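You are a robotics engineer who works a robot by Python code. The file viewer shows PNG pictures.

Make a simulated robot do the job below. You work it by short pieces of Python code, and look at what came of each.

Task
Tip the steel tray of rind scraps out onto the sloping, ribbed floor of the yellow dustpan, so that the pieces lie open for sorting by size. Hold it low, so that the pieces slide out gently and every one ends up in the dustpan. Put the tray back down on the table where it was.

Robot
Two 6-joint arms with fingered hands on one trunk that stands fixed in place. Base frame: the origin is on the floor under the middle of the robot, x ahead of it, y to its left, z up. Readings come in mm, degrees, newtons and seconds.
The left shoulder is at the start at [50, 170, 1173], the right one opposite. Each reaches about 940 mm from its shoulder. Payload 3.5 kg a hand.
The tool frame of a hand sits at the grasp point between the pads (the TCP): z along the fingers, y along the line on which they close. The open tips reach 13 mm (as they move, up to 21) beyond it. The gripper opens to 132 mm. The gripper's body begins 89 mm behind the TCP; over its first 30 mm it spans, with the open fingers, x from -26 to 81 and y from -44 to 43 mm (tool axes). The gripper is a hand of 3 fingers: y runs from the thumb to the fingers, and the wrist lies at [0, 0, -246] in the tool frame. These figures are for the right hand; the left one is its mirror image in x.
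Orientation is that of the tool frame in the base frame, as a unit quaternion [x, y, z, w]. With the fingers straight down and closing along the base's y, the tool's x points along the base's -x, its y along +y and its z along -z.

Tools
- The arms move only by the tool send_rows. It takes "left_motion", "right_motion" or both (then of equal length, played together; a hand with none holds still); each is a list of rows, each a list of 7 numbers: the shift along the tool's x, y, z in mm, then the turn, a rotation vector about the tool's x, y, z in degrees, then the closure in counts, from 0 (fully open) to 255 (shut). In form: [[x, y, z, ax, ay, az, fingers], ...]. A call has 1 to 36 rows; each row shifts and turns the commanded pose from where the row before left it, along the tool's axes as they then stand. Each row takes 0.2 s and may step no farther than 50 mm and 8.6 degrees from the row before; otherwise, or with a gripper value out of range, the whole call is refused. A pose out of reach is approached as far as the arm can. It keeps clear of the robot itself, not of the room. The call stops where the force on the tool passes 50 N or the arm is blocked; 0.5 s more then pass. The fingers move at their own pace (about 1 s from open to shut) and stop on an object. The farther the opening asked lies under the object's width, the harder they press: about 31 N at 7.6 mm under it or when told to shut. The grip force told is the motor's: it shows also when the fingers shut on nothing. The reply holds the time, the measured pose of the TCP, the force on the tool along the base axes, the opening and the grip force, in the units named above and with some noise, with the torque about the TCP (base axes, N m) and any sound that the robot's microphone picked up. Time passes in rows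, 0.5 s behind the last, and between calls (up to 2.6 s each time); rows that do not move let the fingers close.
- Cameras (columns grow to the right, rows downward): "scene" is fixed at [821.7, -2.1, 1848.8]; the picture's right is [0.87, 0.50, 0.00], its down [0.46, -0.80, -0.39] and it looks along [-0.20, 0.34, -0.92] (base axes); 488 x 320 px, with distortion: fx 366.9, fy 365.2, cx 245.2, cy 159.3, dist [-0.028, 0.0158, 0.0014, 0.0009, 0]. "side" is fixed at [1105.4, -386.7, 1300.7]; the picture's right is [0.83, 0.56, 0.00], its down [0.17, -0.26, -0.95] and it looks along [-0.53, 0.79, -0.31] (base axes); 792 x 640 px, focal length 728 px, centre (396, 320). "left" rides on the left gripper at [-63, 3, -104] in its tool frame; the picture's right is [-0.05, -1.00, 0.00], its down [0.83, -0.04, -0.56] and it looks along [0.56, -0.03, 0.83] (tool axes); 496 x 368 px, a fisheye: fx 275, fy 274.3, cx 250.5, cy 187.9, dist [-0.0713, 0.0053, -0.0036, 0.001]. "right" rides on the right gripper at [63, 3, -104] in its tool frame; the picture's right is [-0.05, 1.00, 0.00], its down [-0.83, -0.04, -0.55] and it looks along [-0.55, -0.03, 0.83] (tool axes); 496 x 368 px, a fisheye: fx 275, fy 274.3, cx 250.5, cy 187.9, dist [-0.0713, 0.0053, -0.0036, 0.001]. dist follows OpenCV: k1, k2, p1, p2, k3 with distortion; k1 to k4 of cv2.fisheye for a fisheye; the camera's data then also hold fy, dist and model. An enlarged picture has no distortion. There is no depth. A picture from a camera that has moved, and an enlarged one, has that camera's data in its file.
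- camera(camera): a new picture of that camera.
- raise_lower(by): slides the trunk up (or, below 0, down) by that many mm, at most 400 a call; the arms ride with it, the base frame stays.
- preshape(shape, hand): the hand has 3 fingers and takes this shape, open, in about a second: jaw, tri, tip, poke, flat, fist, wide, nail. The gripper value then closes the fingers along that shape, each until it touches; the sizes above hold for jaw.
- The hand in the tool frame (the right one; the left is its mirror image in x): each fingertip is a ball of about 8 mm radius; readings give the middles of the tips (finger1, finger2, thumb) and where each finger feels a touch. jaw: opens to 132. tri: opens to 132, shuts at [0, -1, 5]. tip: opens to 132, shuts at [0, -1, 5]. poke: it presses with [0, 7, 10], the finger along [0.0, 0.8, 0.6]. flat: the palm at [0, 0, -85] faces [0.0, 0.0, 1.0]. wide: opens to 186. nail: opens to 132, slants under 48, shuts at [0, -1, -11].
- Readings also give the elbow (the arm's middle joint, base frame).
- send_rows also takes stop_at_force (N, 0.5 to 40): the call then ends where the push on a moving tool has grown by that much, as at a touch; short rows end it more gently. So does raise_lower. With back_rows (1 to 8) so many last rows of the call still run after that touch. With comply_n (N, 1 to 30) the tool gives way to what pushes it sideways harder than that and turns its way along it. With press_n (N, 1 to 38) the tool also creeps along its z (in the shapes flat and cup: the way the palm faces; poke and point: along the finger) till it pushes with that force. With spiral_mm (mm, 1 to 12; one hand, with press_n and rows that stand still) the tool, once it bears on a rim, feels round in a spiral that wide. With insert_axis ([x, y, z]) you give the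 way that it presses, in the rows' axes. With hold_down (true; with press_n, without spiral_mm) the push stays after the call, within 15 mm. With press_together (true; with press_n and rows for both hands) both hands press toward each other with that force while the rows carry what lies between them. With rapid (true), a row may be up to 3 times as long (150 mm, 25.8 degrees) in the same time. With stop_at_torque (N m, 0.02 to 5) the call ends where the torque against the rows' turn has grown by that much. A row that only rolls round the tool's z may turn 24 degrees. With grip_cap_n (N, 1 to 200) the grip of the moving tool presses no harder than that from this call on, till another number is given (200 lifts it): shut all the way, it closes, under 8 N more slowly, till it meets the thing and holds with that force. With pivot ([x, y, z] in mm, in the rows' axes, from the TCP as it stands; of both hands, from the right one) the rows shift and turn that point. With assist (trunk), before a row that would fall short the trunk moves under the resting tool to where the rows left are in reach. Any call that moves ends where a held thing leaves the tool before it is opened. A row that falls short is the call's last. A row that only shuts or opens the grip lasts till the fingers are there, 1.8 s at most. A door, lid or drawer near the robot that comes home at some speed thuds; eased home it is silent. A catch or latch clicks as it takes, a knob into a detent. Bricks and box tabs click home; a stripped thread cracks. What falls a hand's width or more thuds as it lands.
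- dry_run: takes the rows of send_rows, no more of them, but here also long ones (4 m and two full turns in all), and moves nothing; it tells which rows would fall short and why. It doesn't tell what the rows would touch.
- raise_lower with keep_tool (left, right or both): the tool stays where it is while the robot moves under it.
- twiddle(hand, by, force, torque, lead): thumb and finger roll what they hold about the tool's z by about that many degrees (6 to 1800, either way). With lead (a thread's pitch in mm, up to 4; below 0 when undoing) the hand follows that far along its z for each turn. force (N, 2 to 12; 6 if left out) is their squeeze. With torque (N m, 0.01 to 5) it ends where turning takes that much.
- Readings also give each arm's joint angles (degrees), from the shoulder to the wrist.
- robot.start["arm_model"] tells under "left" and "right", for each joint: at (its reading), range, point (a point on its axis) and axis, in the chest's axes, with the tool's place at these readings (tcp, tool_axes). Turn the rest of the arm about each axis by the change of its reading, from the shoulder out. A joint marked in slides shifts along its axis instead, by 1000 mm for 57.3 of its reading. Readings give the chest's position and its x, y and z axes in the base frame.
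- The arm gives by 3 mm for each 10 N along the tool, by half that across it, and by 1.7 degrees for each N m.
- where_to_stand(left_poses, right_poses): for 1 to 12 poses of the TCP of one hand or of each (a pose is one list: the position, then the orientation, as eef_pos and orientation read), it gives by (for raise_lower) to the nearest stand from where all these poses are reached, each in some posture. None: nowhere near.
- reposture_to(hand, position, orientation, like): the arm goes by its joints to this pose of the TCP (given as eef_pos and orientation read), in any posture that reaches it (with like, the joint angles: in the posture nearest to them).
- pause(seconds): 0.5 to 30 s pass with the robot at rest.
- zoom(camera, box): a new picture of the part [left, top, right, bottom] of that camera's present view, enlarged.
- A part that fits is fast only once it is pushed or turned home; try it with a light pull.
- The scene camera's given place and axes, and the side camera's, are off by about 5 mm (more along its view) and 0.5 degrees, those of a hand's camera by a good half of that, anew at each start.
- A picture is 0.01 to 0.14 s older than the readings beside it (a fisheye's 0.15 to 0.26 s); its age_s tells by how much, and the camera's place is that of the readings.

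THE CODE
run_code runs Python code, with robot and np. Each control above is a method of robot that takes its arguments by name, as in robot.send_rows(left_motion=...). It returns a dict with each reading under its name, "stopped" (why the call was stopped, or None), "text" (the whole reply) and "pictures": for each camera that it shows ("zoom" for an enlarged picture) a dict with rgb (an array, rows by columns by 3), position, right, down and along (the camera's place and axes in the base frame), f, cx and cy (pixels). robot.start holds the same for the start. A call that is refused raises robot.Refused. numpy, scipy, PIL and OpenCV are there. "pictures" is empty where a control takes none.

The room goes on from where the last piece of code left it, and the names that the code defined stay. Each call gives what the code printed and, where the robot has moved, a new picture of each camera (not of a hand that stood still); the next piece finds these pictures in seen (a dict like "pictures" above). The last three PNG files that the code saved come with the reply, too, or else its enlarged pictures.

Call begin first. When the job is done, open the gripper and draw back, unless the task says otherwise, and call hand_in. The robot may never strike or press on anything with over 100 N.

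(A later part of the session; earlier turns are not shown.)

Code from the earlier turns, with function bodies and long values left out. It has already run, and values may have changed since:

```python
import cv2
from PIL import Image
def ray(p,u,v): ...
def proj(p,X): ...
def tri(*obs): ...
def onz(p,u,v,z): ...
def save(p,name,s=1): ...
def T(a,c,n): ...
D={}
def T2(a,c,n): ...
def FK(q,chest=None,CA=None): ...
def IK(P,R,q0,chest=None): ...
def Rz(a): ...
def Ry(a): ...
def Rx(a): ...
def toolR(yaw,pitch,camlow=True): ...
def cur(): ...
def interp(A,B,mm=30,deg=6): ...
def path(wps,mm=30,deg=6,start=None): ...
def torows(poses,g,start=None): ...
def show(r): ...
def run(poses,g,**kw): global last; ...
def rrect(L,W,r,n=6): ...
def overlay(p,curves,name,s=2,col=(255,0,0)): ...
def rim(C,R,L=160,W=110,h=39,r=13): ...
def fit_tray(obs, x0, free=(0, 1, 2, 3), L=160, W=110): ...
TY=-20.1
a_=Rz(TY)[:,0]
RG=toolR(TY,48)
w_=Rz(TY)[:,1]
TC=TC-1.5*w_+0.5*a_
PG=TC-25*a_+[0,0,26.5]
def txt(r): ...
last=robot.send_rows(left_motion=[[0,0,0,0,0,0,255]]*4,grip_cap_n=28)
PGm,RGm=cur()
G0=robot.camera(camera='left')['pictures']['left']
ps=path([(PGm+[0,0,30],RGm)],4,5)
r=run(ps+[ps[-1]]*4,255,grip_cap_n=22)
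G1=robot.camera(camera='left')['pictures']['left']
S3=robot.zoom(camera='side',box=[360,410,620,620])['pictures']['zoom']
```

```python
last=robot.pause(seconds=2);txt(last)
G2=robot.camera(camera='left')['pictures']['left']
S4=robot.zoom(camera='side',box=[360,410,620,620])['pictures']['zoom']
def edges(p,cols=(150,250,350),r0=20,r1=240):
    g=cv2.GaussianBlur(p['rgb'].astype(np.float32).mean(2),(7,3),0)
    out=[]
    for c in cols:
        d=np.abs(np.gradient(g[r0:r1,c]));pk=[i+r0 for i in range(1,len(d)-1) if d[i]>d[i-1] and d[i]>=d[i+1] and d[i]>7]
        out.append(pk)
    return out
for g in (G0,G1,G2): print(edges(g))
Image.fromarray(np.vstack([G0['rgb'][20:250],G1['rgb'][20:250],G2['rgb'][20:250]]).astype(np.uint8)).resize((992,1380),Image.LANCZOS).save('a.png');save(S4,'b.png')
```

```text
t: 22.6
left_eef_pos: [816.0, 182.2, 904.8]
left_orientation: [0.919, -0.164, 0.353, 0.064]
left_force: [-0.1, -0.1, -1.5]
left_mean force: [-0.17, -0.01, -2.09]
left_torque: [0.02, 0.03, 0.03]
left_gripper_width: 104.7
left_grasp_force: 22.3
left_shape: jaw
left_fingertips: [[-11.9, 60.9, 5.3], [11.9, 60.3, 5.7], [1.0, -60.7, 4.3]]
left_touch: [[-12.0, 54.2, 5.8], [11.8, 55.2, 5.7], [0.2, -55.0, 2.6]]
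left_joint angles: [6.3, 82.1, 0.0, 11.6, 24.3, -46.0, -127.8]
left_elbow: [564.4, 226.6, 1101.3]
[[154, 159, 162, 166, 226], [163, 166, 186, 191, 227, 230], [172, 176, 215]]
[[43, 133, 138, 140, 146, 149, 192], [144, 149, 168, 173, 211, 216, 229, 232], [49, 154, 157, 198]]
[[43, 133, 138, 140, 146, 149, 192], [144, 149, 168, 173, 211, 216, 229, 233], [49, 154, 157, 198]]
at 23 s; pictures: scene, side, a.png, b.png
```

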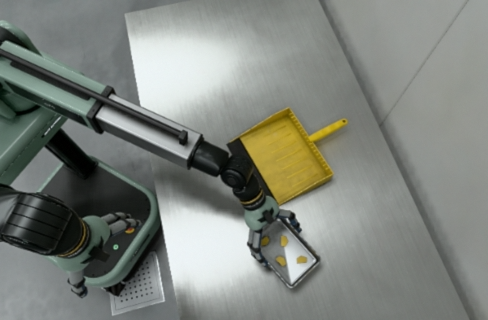

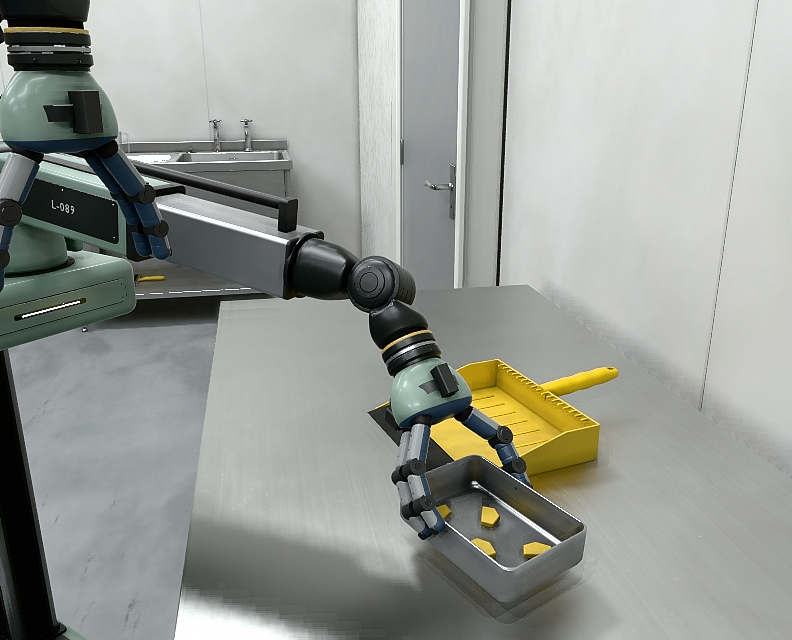

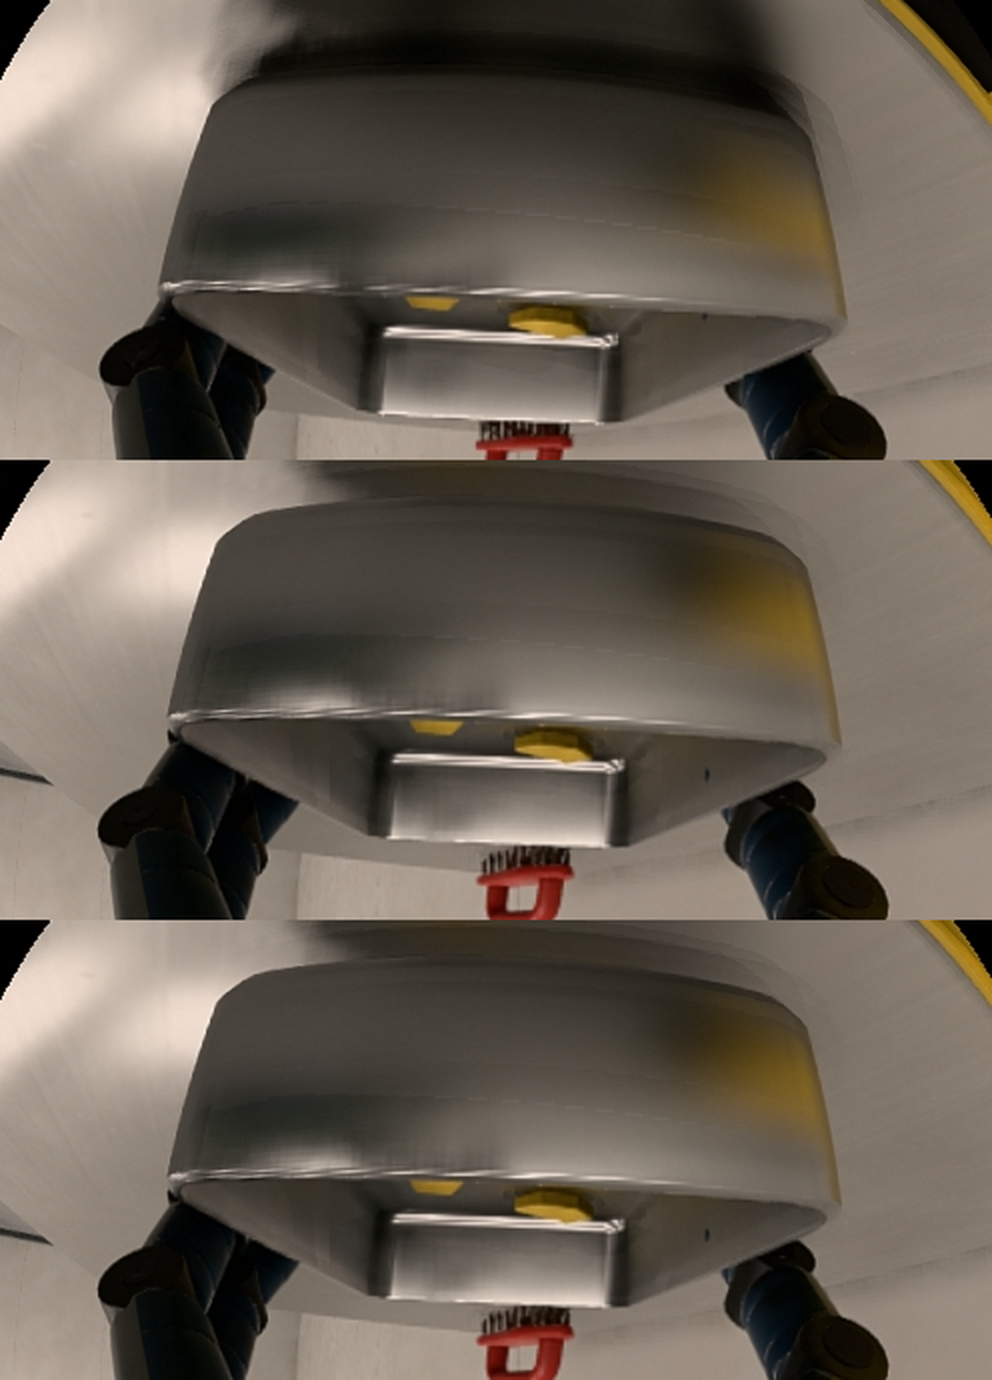

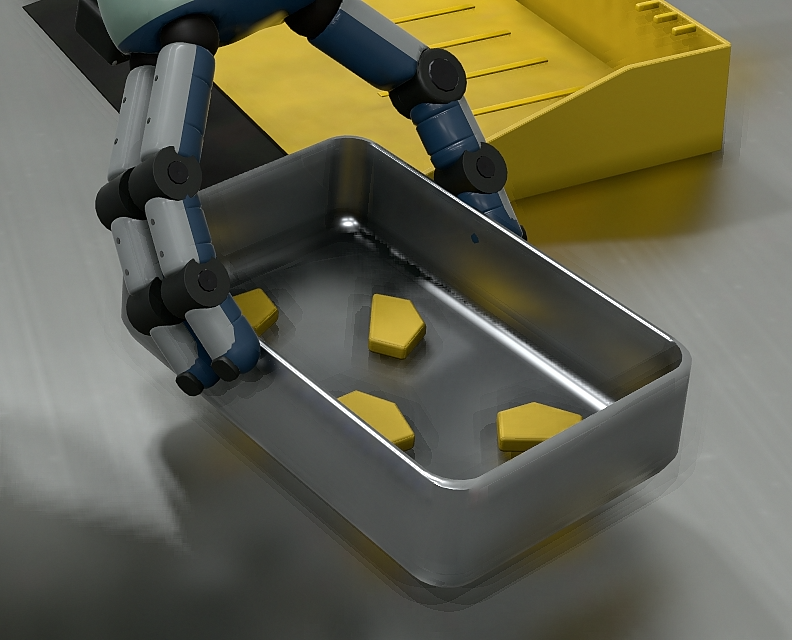

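```python
ps=path([(PGm+[0,0,14],RGm)],4,5)+path([(PGm+[0,0,4],RGm)],1.5,5,start=(PGm+[0,0,14],RGm))
r=run(ps+[ps[-1]]*3,255,stop_at_force=3);txt(r)
S4=robot.zoom(camera='side',box=[360,430,620,640])['pictures']['zoom']
```

```text
{'stopped': "stopped in row 12 (left hand): the force on the tool changed by as much as was asked; the commanded pose now lies on the row's line, as far along as the tool got", 't': 25.5, 'left_eef_pos': [815.3, 185.5, 882.4], 'left_force': [1.0, -0.3, 0.8], 'left_torque': [-0.18, -0.08, 0.0], 'left_gripper_width': 104.6, 'left_grasp_force': 21.8, 'left_fingertips': [[-11.9, 60.9, 5.3], [12.1, 60.2, 6.5], [-0.2, -59.8, 4.1]], 'left_touch': [[-12.2, 56.2, 4.7], [11.3, 55.5, 5.5], [0.4, -55.4, 3.4]], 'left_joint angles': [6.5, 80.1, 0.0, 11.9, 25.7, -44.2, -129.4], 'chest position': [-2.3, 3.2, 1172.8]}
err [-0.7  1.7  4.1] [-0.1  0.   0.1]
t: 25.5
left_eef_pos: [815.3, 185.5, 882.4]
left_orientation: [0.919, -0.162, 0.353, 0.065]
left_force: [1.0, -0.3, 0.8]
left_torque: [-0.18, -0.08, 0.0]
left_gripper_width: 104.6
left_grasp_force: 21.8
left_shape: jaw
left_fingertips: [[-11.9, 60.9, 5.3], [12.1, 60.2, 6.5], [-0.2, -59.8, 4.1]]
left_touch: [[-12.2, 56.2, 4.7], [11.3, 55.5, 5.5], [0.4, -55.4, 3.4]]
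left_joint angles: [6.5, 80.1, 0.0, 11.9, 25.7, -44.2, -129.4]
left_elbow: [565.5, 228.8, 1081.9]
left joints allow a turn about the tool's z of: [40.0, -300.0]
stopped in row 12 (left hand): the force on the tool changed by as much as was asked; the commanded pose now lies on the row's line, as far along as the tool got
at 26 s; pictures: scene, left, side, 044_zoom.png
```

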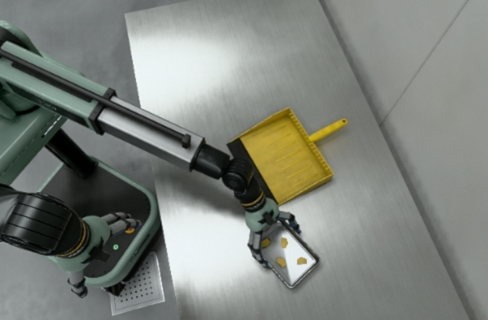

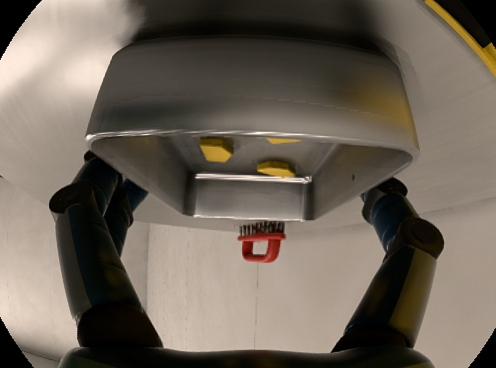

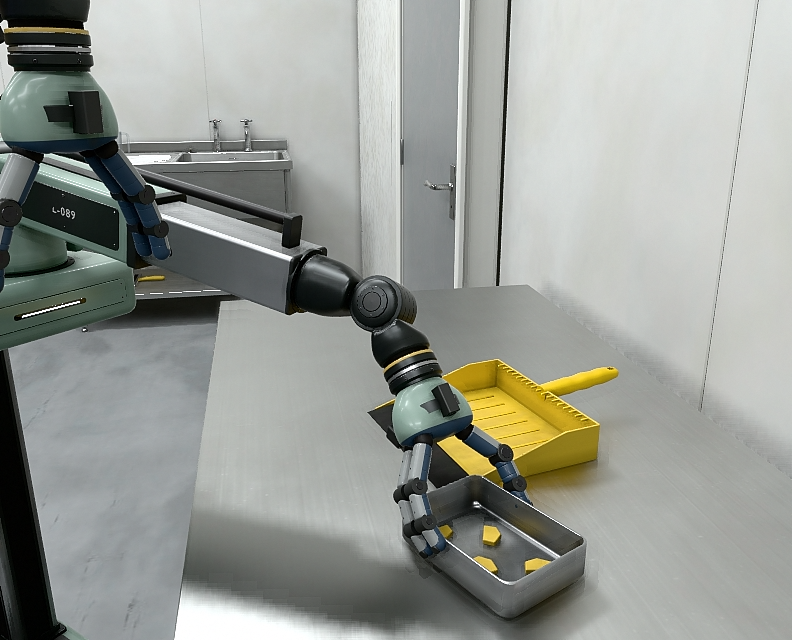

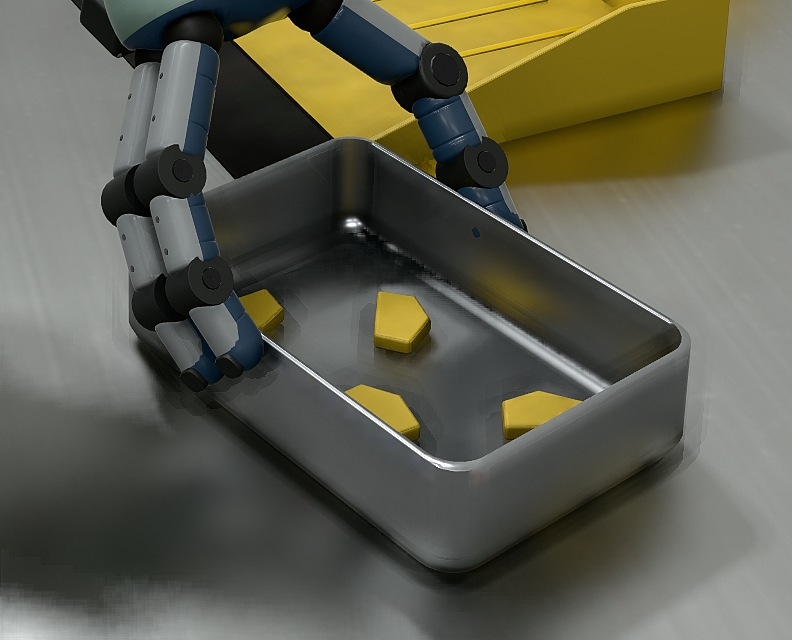

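```python
last=robot.send_rows(left_motion=[[0,0,0,0,0,0,g] for g in (30,20,10,5,5)]);show(last)
PG=TC-21*a_+[0,0,26.]
ps=path([(PG,RG)],2,5)
r=run(ps+[ps[-1]]*2,5,stop_at_force=4);txt(r)
S4=robot.zoom(camera='side',box=[360,430,620,640])['pictures']['zoom']
```

```text
{'stopped': None, 't': 28.1, 'left_eef_pos': [815.8, 185.5, 882.2], 'left_force': [0.0, 1.2, -0.1], 'left_torque': [0.02, 0.03, -0.01], 'left_gripper_width': 127.8, 'left_grasp_force': 0.0, 'left_fingertips': [[-12.3, 72.2, 4.6], [12.7, 71.7, 5.3], [-0.4, -74.8, 3.7]], 'left_joint angles': [6.4, 80.1, 0.0, 11.9, 25.4, -44.2, -129.2], 'chest position': [-2.4, 3.2, 1172.8]}
{'stopped': None, 't': 29.7, 'left_eef_pos': [820.7, 182.4, 875.3], 'left_force': [0.1, -0.6, -0.6], 'left_torque': [-0.01, 0.02, 0.0], 'left_gripper_width': 127.8, 'left_grasp_force': 0.0, 'left_fingertips': [[-12.3, 72.2, 4.6], [12.7, 71.7, 5.3], [-0.4, -74.8, 3.7]], 'left_joint angles': [6.1, 79.4, 0.0, 12.2, 25.4, -43.5, -129.2], 'chest position': [-2.4, 3.2, 1172.8]}
err [ 1.5 -0.2  0.8] [-0.1 -0.  -0.2]
t: 29.7
left_eef_pos: [820.7, 182.4, 875.3]
left_orientation: [0.919, -0.164, 0.353, 0.064]
left_force: [0.1, -0.6, -0.6]
left_mean force: [0.11, -0.18, 0.08]
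left_torque: [-0.01, 0.02, 0.0]
left_gripper_width: 127.8
left_grasp_force: 0.0
left_shape: jaw
left_fingertips: [[-12.3, 72.2, 4.6], [12.7, 71.7, 5.3], [-0.4, -74.8, 3.7]]
left_joint angles: [6.1, 79.4, 0.0, 12.2, 25.4, -43.5, -129.2]
left_elbow: [569.9, 223.5, 1072.0]
left joints allow a turn about the tool's z of: [40.0, -300.0]
at 30 s; pictures: scene, left, side, 048_zoom.png
```

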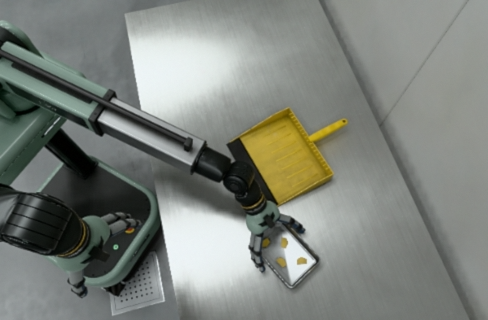

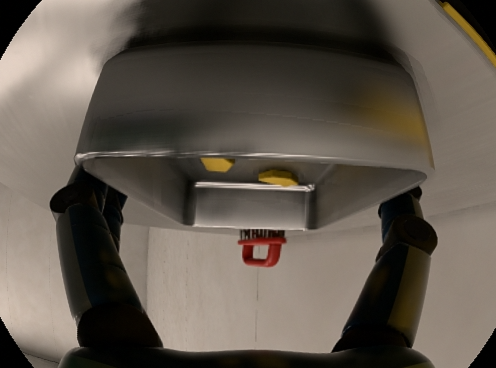

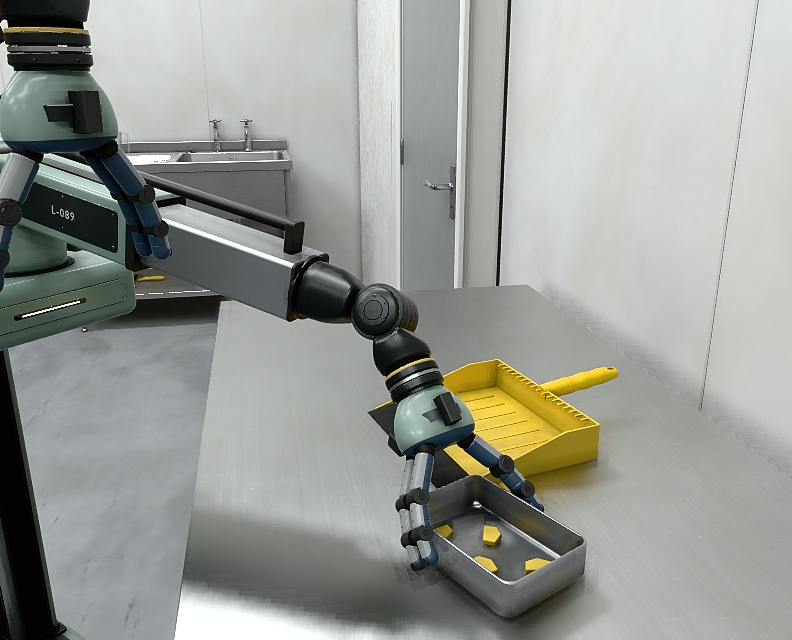

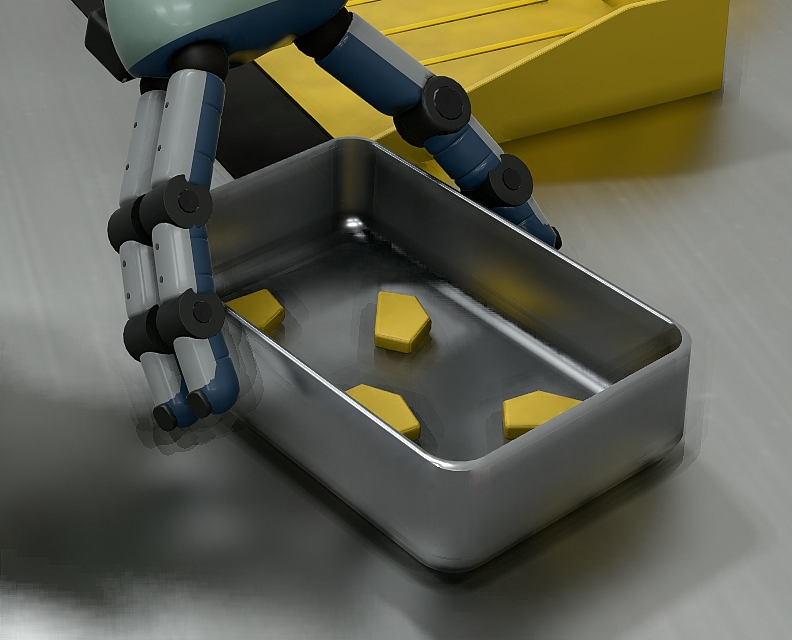

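```python
last=robot.send_rows(left_motion=[[0,0,0,0,0,0,g] for g in (15,25,35,45,70,255,255,255,255,255)],grip_cap_n=26);txt(last)
PGm,RGm=cur()
G0=robot.camera(camera='left')['pictures']['left']
S0=robot.zoom(camera='side',box=[360,430,620,640])['pictures']['zoom']
ps=path([(PGm+[0,0,30],RGm)],4,5)
r=run(ps+[ps[-1]]*4,255);txt(r)
G1=robot.camera(camera='left')['pictures']['left']
S3=robot.zoom(camera='side',box=[360,410,620,620])['pictures']['zoom']
for g in (G0,G1): print(edges(g))
Image.fromarray(np.vstack([G0['rgb'][20:250],G1['rgb'][20:250]]).astype(np.uint8)).resize((992,920),Image.LANCZOS).save('a.png');save(S0,'b.png');save(S3,'c.png')
```

```text
t: 32.3
left_eef_pos: [820.7, 182.5, 875.1]
left_orientation: [0.919, -0.162, 0.354, 0.065]
left_force: [0.1, 0.3, 0.0]
left_mean force: [0.28, 0.41, 0.09]
left_torque: [-0.08, 0.03, -0.01]
left_gripper_width: 113.3
left_grasp_force: 25.9
left_shape: jaw
left_fingertips: [[-12.0, 61.7, 5.9], [12.1, 61.4, 8.0], [0.2, -60.7, 6.3]]
left_touch: [[-13.6, 56.4, -32.5], [10.8, 54.6, 7.3], [-0.1, -54.2, -20.2]]
left_joint angles: [6.2, 79.4, 0.0, 12.2, 25.5, -43.6, -129.2]
left_elbow: [569.9, 223.5, 1072.0]
left joints allow a turn about the tool's z of: [40.0, -300.0]
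{'stopped': None, 't': 34.8, 'left_eef_pos': [820.1, 181.5, 904.5], 'left_force': [-0.1, -0.5, -2.7], 'left_torque': [0.0, 0.06, 0.01], 'left_gripper_width': 113.3, 'left_grasp_force': 25.7, 'left_fingertips': [[-12.0, 61.7, 5.9], [12.1, 61.4, 8.0], [0.2, -60.7, 6.3]], 'left_touch': [[-13.5, 55.4, -32.3], [10.9, 56.0, 6.9], [-0.1, -54.6, -20.0]], 'left_joint angles': [6.1, 82.2, 0.0, 11.9, 24.2, -46.0, -127.5], 'chest position': [-2.2, 3.2, 1172.8]}
err [-0.6 -1.  -0.6] [ 0.3  0.2 -0.1]
t: 34.8
left_eef_pos: [820.1, 181.5, 904.5]
left_orientation: [0.919, -0.164, 0.352, 0.063]
left_force: [-0.1, -0.5, -2.7]
left_mean force: [-0.15, -0.42, -1.96]
left_torque: [0.0, 0.06, 0.01]
left_gripper_width: 113.3
left_grasp_force: 25.7
left_shape: jaw
left_fingertips: [[-12.0, 61.7, 5.9], [12.1, 61.4, 8.0], [0.2, -60.7, 6.3]]
left_touch: [[-13.5, 55.4, -32.3], [10.9, 56.0, 6.9], [-0.1, -54.6, -20.0]]
left_joint angles: [6.1, 82.2, 0.0, 11.9, 24.2, -46.0, -127.5]
left_elbow: [570.3, 227.0, 1099.7]
left joints allow a turn about the tool's z of: [40.0, -300.0]
[[151, 156, 208, 226], [152, 157, 184, 189, 226, 229], [162, 166, 215]]
[[44, 150, 153, 157, 216], [154, 157, 183, 188, 228, 232], [51, 162, 166, 214]]
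at 35 s; pictures: scene, left, side, a.png, b.png, c.png
```

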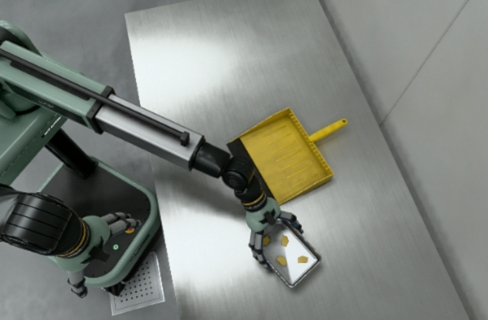

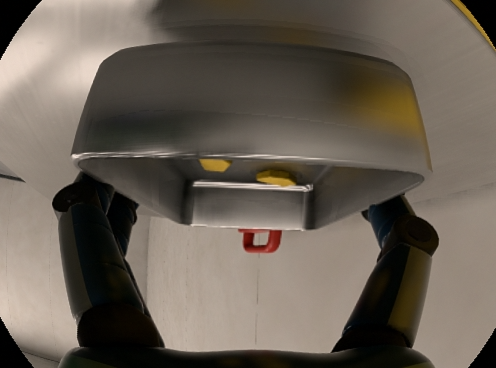

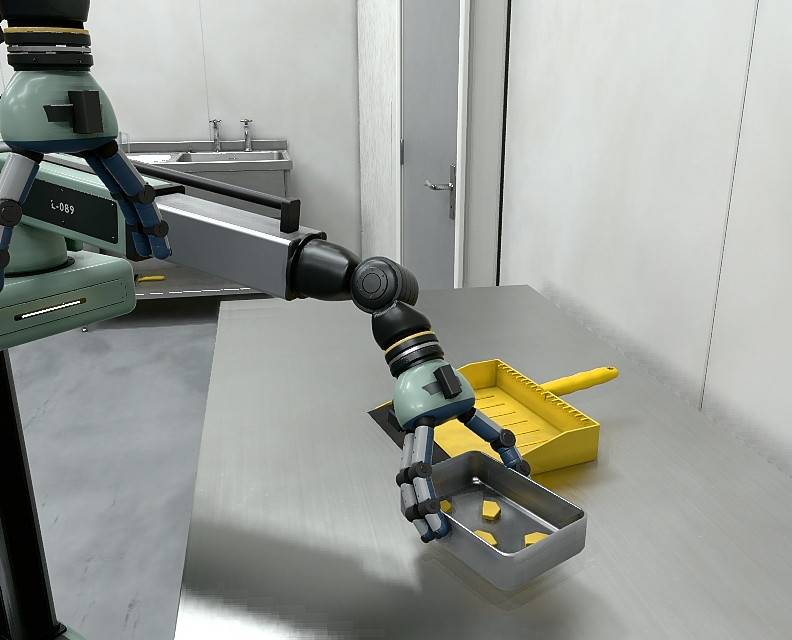

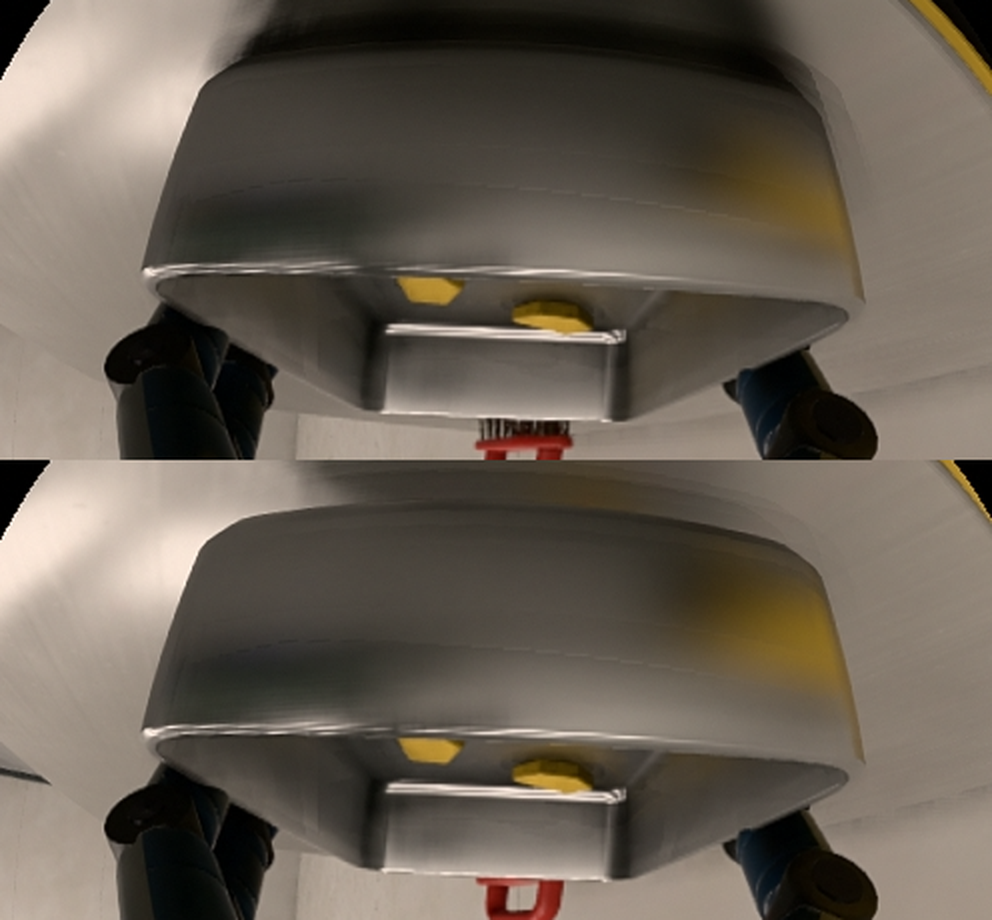

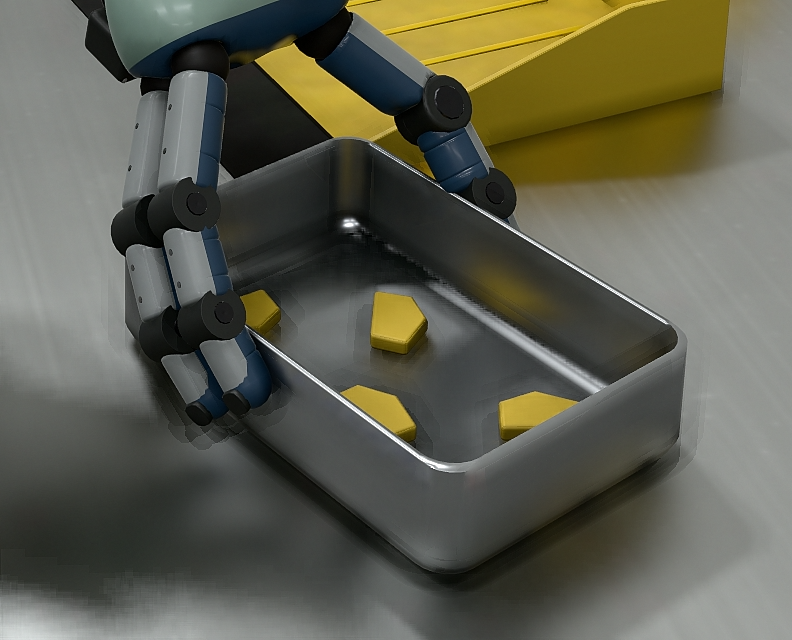

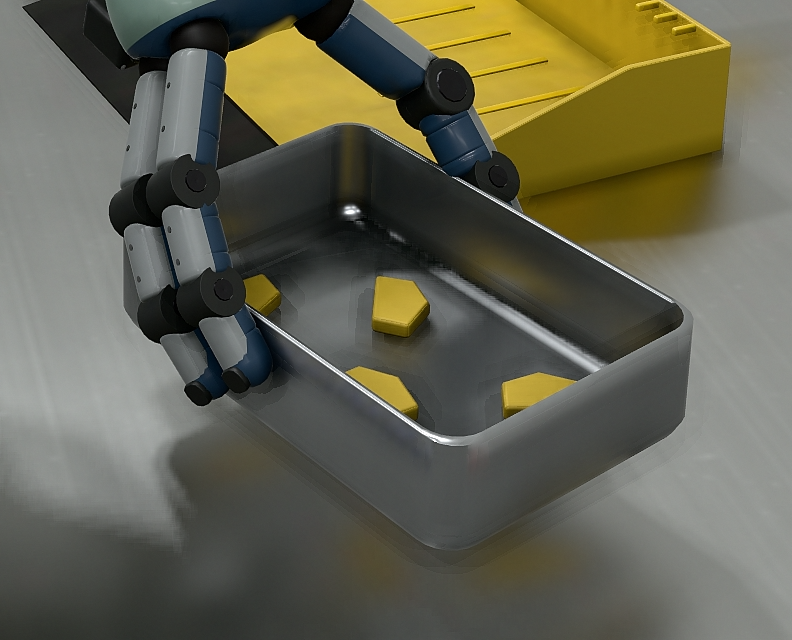

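```python
TZ=849.5;TC=np.array([TC[0],TC[1],TZ])
RT=RGm.T@Rz(TY); PT=RGm.T@(TC-PGm)   # tray in tool frame
LIP=np.array([80,0,40.])
def hand_from_lip(lip,yaw,th):
    Rt=Rz(yaw)@Ry(th);R=Rt@RT.T
    return np.array(lip,float)-Rt@LIP-R@PT,R
def tray_now():
    P,R=cur();return P+R@PT,R@RT
DO=np.array([716.6+3,441.6-2,854.]);DY=147.5
u_=Rz(DY)[:,0];d_=Rz(DY-90)[:,0]
def pan(u,d,h): return DO+u*u_+d*d_+[0,0,h]
q=np.array(last['left_joint angles'])
PS=np.array([665,370,1010.])
plan=[(PGm+[0,0,100],RGm),(PS,RGm)]+[(PS,Rz(y)@Ry(42)@RT.T) for y in(TY,35,90,DY)]+[hand_from_lip(pan(u,d,h),DY,th) for u,d,h,th in[(60,-50,80,60),(25,-15,55,78),(20,-15,18,92),(20,-15,11,105),(0,-15,11,120),(-40,-15,11,135)]]
for P,R in plan:
    q,e=IK(P,R,q);print(P,q,round(e,1),'wrist',P-246*R[:,2])
print(robot.dry_run(left_motion=torows(plan,255))['text'])
ps=path(plan[:2],12,4)
r=run(ps+[ps[-1]]*2,255);txt(r)
```

```text
[820.7 182.5 975.1] [   6.5   88.6    0.    11.4   22.7  -51.9 -124.7] 0.0 wrist [ 665.9  240.1 1157.4]
[ 665.  370. 1010.] [  29.3   92.1    0.     6.2   34.1  -66.  -146.1] 0.0 wrist [ 510.2  427.6 1192.3]
[ 665.  370. 1010.] [  18.1   97.4    0.    13.3    0.3  -97.3 -128. ] 0.0 wrist [ 664.6  371.1 1256. ]
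[ 665.  370. 1010.] [ 18.1  97.4   0.   13.2   0.1 -97.1 -72.9] 0.0 wrist [ 663.9  370.3 1256. ]
[ 665.  370. 1010.] [ 18.   97.4   0.   13.2  -0.1 -97.1 -17.8] 0.0 wrist [ 664.1  369.2 1256. ]
[ 665.  370. 1010.] [ 17.9  97.4   0.   13.3  -0.3 -97.3  39.7] 0.0 wrist [ 665.2  368.8 1256. ]
[ 694.4  395.9 1013. ] [ 24.6  96.7   0.   12.7  14.8 -86.7  33.5] 0.0 wrist [ 630.5  435.6 1247.2]
[ 719.6  421.4 1003.4] [ 31.   92.7   0.   12.5  32.4 -76.9  23.8] 0.0 wrist [ 597.7  498.  1202.9]
[703.7 431.5 972. ] [ 36.2  86.1   0.   11.1  48.7 -71.1  11.2] 0.0 wrist [ 544.7  531.8 1130.7]
[684.5 443.8 964.9] [ 41.1  80.9   0.   10.5  64.3 -71.1  -0.6] 0.0 wrist [ 499.4  560.6 1077.3]
[679.9 446.7 958.4] [ 43.6  74.5   0.   10.9  81.6 -73.4 -12.6] 0.0 wrist [ 476.6  575.1 1010.3]
[694.3 437.5 945.6] [ 42.5  67.9   0.   12.5  98.5 -77.  -23.2] 0.0 wrist [486.6 568.8 933.5]
every row is in reach
left fingertips at the last pose, as now bent (base frame): [[729.0, 487.0, 957.0], [731.0, 484.0, 934.0], [664.0, 382.0, 946.0]]
{'stopped': None, 't': 40.7, 'left_eef_pos': [661.0, 368.8, 1010.8], 'left_force': [-0.1, 0.0, -2.3], 'left_torque': [0.01, 0.0, 0.02], 'left_gripper_width': 112.8, 'left_grasp_force': 26.1, 'left_fingertips': [[-12.0, 61.7, 5.9], [12.1, 61.4, 8.0], [0.2, -60.7, 6.3]], 'left_touch': [[-12.8, 56.2, -31.9], [10.6, 55.8, 6.6], [0.1, -53.8, -20.2]], 'left_joint angles': [28.8, 92.2, 0.0, 5.9, 33.8, -65.5, -145.2], 'chest position': [-2.3, 3.5, 1172.8]}
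err [-4.  -1.2  0.8] [-0.3 -0.3  0.5]
t: 40.7
left_eef_pos: [661.0, 368.8, 1010.8]
left_orientation: [0.918, -0.157, 0.357, 0.065]
left_force: [-0.1, 0.0, -2.3]
left_mean force: [0.16, 0.05, -2.05]
left_torque: [0.01, 0.0, 0.02]
left_gripper_width: 112.8
left_grasp_force: 26.1
left_shape: jaw
left_fingertips: [[-12.0, 61.7, 5.9], [12.1, 61.4, 8.0], [0.2, -60.7, 6.3]]
left_touch: [[-12.8, 56.2, -31.9], [10.6, 55.8, 6.6], [0.1, -53.8, -20.2]]
left_joint angles: [28.8, 92.2, 0.0, 5.9, 33.8, -65.5, -145.2]
left_elbow: [418.3, 374.3, 1188.2]
left joints allow a turn about the tool's z of: [20.0, -310.0]
at 41 s; pictures: scene, left, side
```

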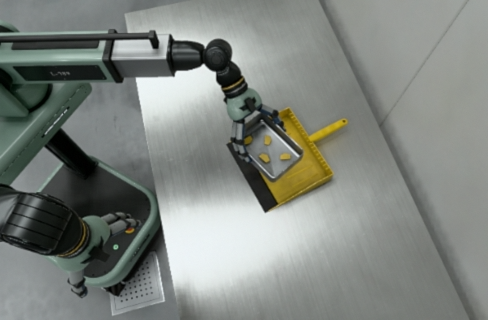

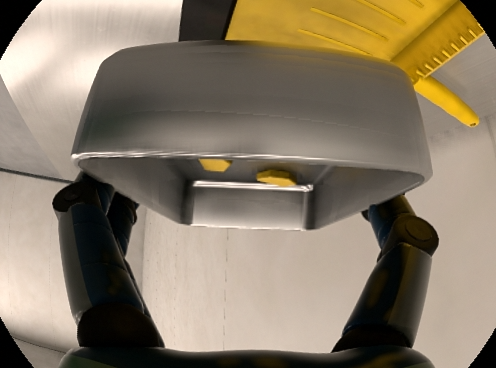

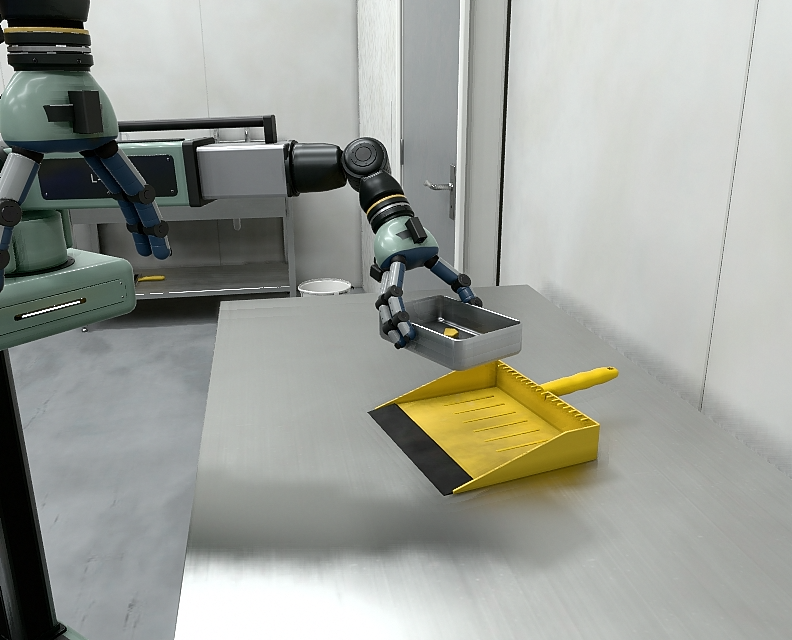

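```python
def tilt_now():
    C,R=tray_now();return np.degrees(np.arctan2(-R[2,0],R[2,2]))
frames=[]
def snap(cam='left'):
    return robot.camera(camera=cam)['pictures'][cam]
for th in (12,18,23,28,34,42):
    ps=path([(PS,Rz(TY)@Ry(th)@RT.T)],5,1.5)
    r=run(ps,255)
    g=snap();frames.append(g['rgb'][130:250,130:370]);print(th,tilt_now())
    if r['stopped']:break
Image.fromarray(np.vstack([np.hstack(frames[:3]),np.hstack(frames[3:6])]).astype(np.uint8)).resize((1440,480),Image.LANCZOS).save('a.png')
```

```text
{'stopped': None, 't': 42.9, 'left_eef_pos': [666.4, 371.1, 1009.2], 'left_force': [-0.4, 0.8, -1.7], 'left_torque': [0.02, 0.01, -0.04], 'left_gripper_width': 112.8, 'left_grasp_force': 25.8, 'left_fingertips': [[-12.0, 61.7, 5.9], [12.1, 61.4, 8.0], [0.2, -60.7, 6.3]], 'left_touch': [[-12.9, 56.2, -31.7], [10.9, 54.6, 7.2], [0.1, -53.4, -19.7]], 'left_joint angles': [25.5, 95.0, 0.0, 8.0, 21.9, -74.2, -137.6], 'chest position': [-2.3, 3.5, 1172.8]}
err [ 1.4  1.1 -0.8] [ 0.  -0.   0.1]
12 12.009958771620422
{'stopped': None, 't': 44.2, 'left_eef_pos': [664.8, 370.0, 1011.0], 'left_force': [0.2, 0.8, -1.6], 'left_torque': [0.02, 0.02, 0.01], 'left_gripper_width': 112.8, 'left_grasp_force': 26.1, 'left_fingertips': [[-12.0, 61.7, 5.9], [12.1, 61.4, 8.0], [0.2, -60.7, 6.3]], 'left_touch': [[-12.5, 56.1, -30.8], [10.9, 54.9, 6.5], [0.8, -54.6, -20.1]], 'left_joint angles': [23.8, 96.2, 0.0, 9.0, 16.9, -79.2, -134.9], 'chest position': [-2.3, 3.5, 1172.8]}
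err [-0.2  0.   1. ] [-0.1  0.2 -0.3]
18 18.189833236558744
{'stopped': None, 't': 45.4, 'left_eef_pos': [665.1, 368.6, 1008.5], 'left_force': [0.4, 0.1, -2.3], 'left_torque': [-0.01, 0.0, 0.01], 'left_gripper_width': 112.8, 'left_grasp_force': 26.0, 'left_fingertips': [[-12.0, 61.7, 5.9], [12.1, 61.4, 8.0], [0.2, -60.7, 6.3]], 'left_touch': [[-13.3, 56.3, -30.8], [11.2, 54.8, 6.6], [-0.4, -54.2, -20.6]], 'left_joint angles': [22.3, 96.7, 0.0, 9.7, 12.7, -82.6, -132.4], 'chest position': [-2.2, 3.5, 1172.8]}
err [ 0.1 -1.4 -1.5] [ 0.1 -0.1 -0. ]
23 22.986680550828478
{'stopped': None, 't': 46.5, 'left_eef_pos': [665.4, 369.7, 1010.9], 'left_force': [0.2, -0.7, -1.9], 'left_torque': [0.0, 0.02, -0.01], 'left_gripper_width': 112.8, 'left_grasp_force': 26.3, 'left_fingertips': [[-12.0, 61.7, 5.9], [12.1, 61.4, 8.0], [0.2, -60.7, 6.3]], 'left_touch': [[-13.2, 55.7, -30.9], [10.7, 55.2, 6.8], [-0.1, -53.7, -20.0]], 'left_joint angles': [21.2, 97.2, 0.0, 10.8, 9.2, -86.7, -130.8], 'chest position': [-2.2, 3.4, 1172.8]}
err [ 0.4 -0.3  0.9] [ 0.1  0.1 -0. ]
28 28.140174318369255
{'stopped': None, 't': 47.8, 'left_eef_pos': [665.3, 370.1, 1008.8], 'left_force': [-0.4, 0.5, -3.2], 'left_torque': [0.0, 0.04, -0.01], 'left_gripper_width': 112.8, 'left_grasp_force': 25.8, 'left_fingertips': [[-11.9, 60.8, 6.5], [12.1, 61.4, 8.0], [0.2, -60.7, 6.3]], 'left_touch': [[-12.9, 56.0, -30.5], [11.9, 54.7, 7.3], [-0.2, -53.8, -19.6]], 'left_joint angles': [19.7, 97.3, 0.0, 11.8, 5.3, -91.1, -129.2], 'chest position': [-2.2, 3.4, 1172.8]}
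err [ 0.3  0.1 -1.2] [-0.1 -0.1  0.1]
34 33.86011770294115
{'stopped': None, 't': 49.4, 'left_eef_pos': [663.9, 371.1, 1009.7], 'left_force': [0.0, -0.1, -2.4], 'left_torque': [0.01, -0.01, -0.01], 'left_gripper_width': 112.8, 'left_grasp_force': 26.0, 'left_fingertips': [[-11.9, 60.8, 6.5], [12.1, 61.4, 8.0], [0.2, -60.7, 6.3]], 'left_touch': [[-12.8, 55.3, -31.6], [11.0, 54.9, 6.2], [0.0, -53.2, -19.4]], 'left_joint angles': [17.7, 97.3, 0.0, 13.3, -0.2, -97.3, -127.6], 'chest position': [-2.2, 3.5, 1172.8]}
err [-1.1  1.1 -0.3] [ 0.1  0.  -0. ]
42 42.04931090249172
at 49 s; pictures: scene, left, side, a.png
```

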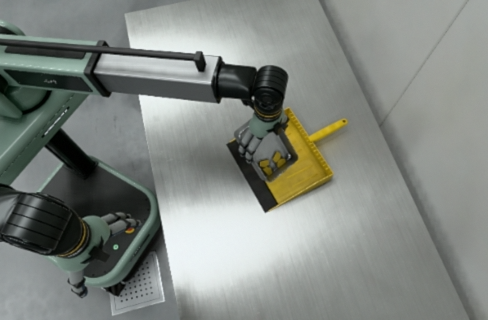

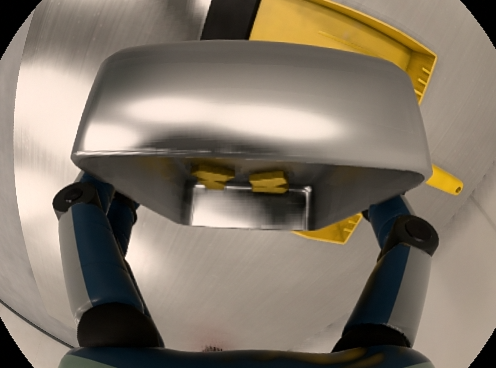

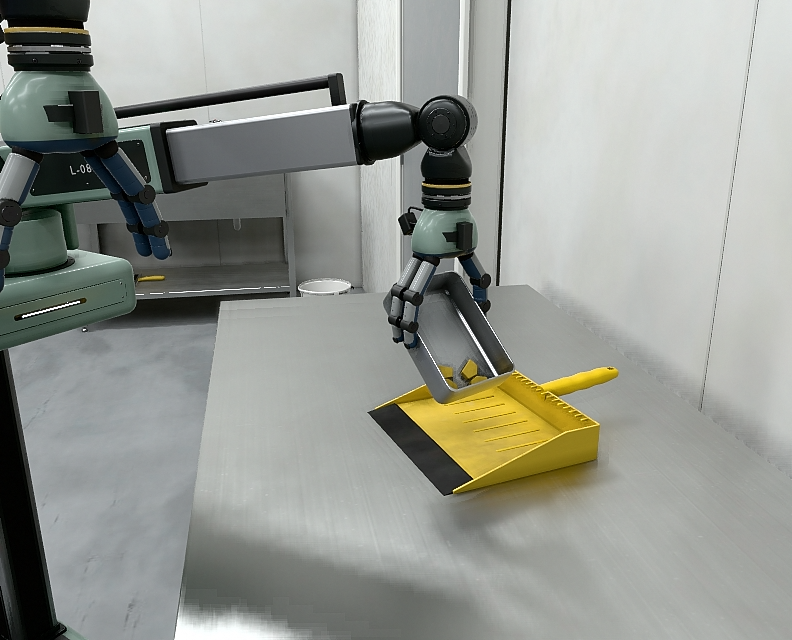

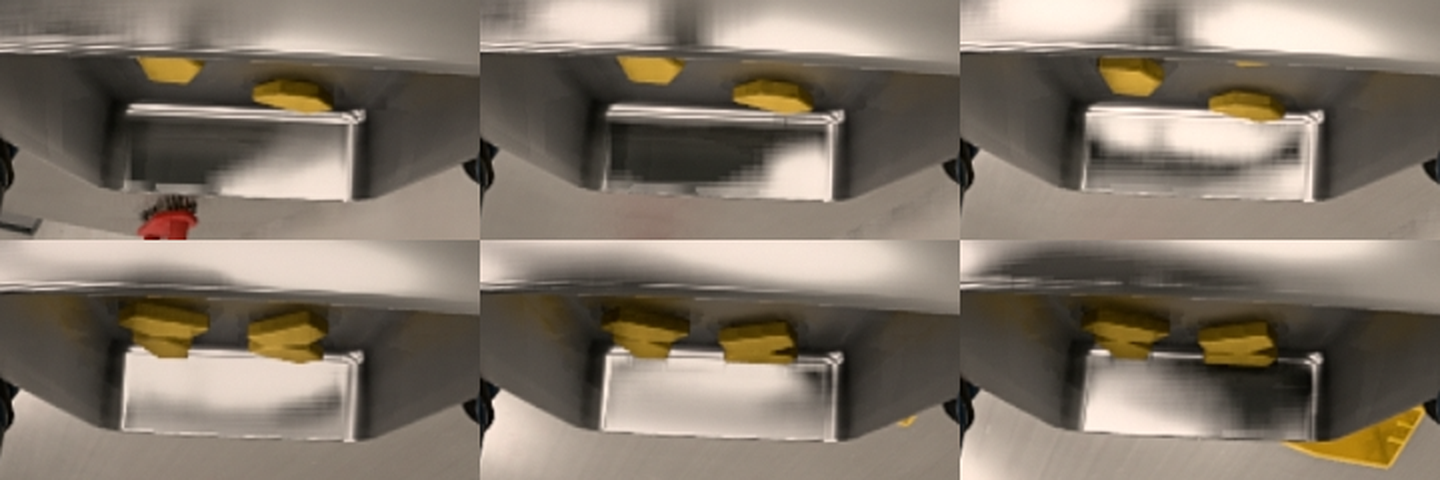

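```python
ps=path([(PS,Rz(y)@Ry(42)@RT.T) for y in(35,90,DY)],10,5)
r=run(ps,255);txt(r)
H4=robot.zoom(camera='left',box=[0,0,496,368])['pictures']['zoom']
C4=robot.zoom(camera='scene',box=[200,85,360,225])['pictures']['zoom']
def pan_curves():
    def seg(a,b,n=20): return np.linspace(a,b,n)
    off=np.array([3,-2,3.5])
    cs=[seg(D['backL']+off,D['backR']+off),seg(D['backL']+off,D['kneeL']+off,6),seg(D['backR']+off,D['kneeR']+off,6),seg(D['floorbackL']+off,D['blackL']+off)]
    for k in range(-3,4): cs.append(seg(pan(29.7*k,-42.5,0),pan(29.7*k,42.5,0),8))
    return cs
overlay(snap(),pan_curves(),'a.png',2.5);save(C4,'b.png',2)
```

```text
{'stopped': None, 't': 56.8, 'left_eef_pos': [666.7, 369.7, 1010.8], 'left_force': [-0.2, -0.1, -2.5], 'left_torque': [-0.04, 0.05, 0.0], 'left_gripper_width': 112.8, 'left_grasp_force': 25.4, 'left_fingertips': [[-11.9, 60.8, 6.5], [12.1, 61.4, 8.0], [0.2, -60.7, 6.3]], 'left_touch': [[-12.8, 56.1, -31.1], [10.9, 54.9, 6.6], [0.7, -54.3, -19.7]], 'left_joint angles': [17.4, 97.4, 0.0, 13.4, -0.4, -97.2, 40.0], 'chest position': [-2.2, 3.4, 1172.8]}
err [ 1.7 -0.3  0.8] [-0.2 -0.3 -0.1]
t: 56.8
left_eef_pos: [666.7, 369.7, 1010.8]
left_orientation: [0.279, 0.96, 0.001, 0.002]
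left_force: [-0.2, -0.1, -2.5]
left_torque: [-0.04, 0.05, 0.0]
left_gripper_width: 112.8
left_grasp_force: 25.4
left_shape: jaw
left_fingertips: [[-11.9, 60.8, 6.5], [12.1, 61.4, 8.0], [0.2, -60.7, 6.3]]
left_touch: [[-12.8, 56.1, -31.1], [10.9, 54.9, 6.6], [0.7, -54.3, -19.7]]
left_joint angles: [17.4, 97.4, 0.0, 13.4, -0.4, -97.2, 40.0]
left_elbow: [574.2, 334.0, 1242.8]
left joints allow a turn about the tool's z of: [210.0, -130.0]
at 57 s; pictures: scene, left, side, a.png, b.png
```

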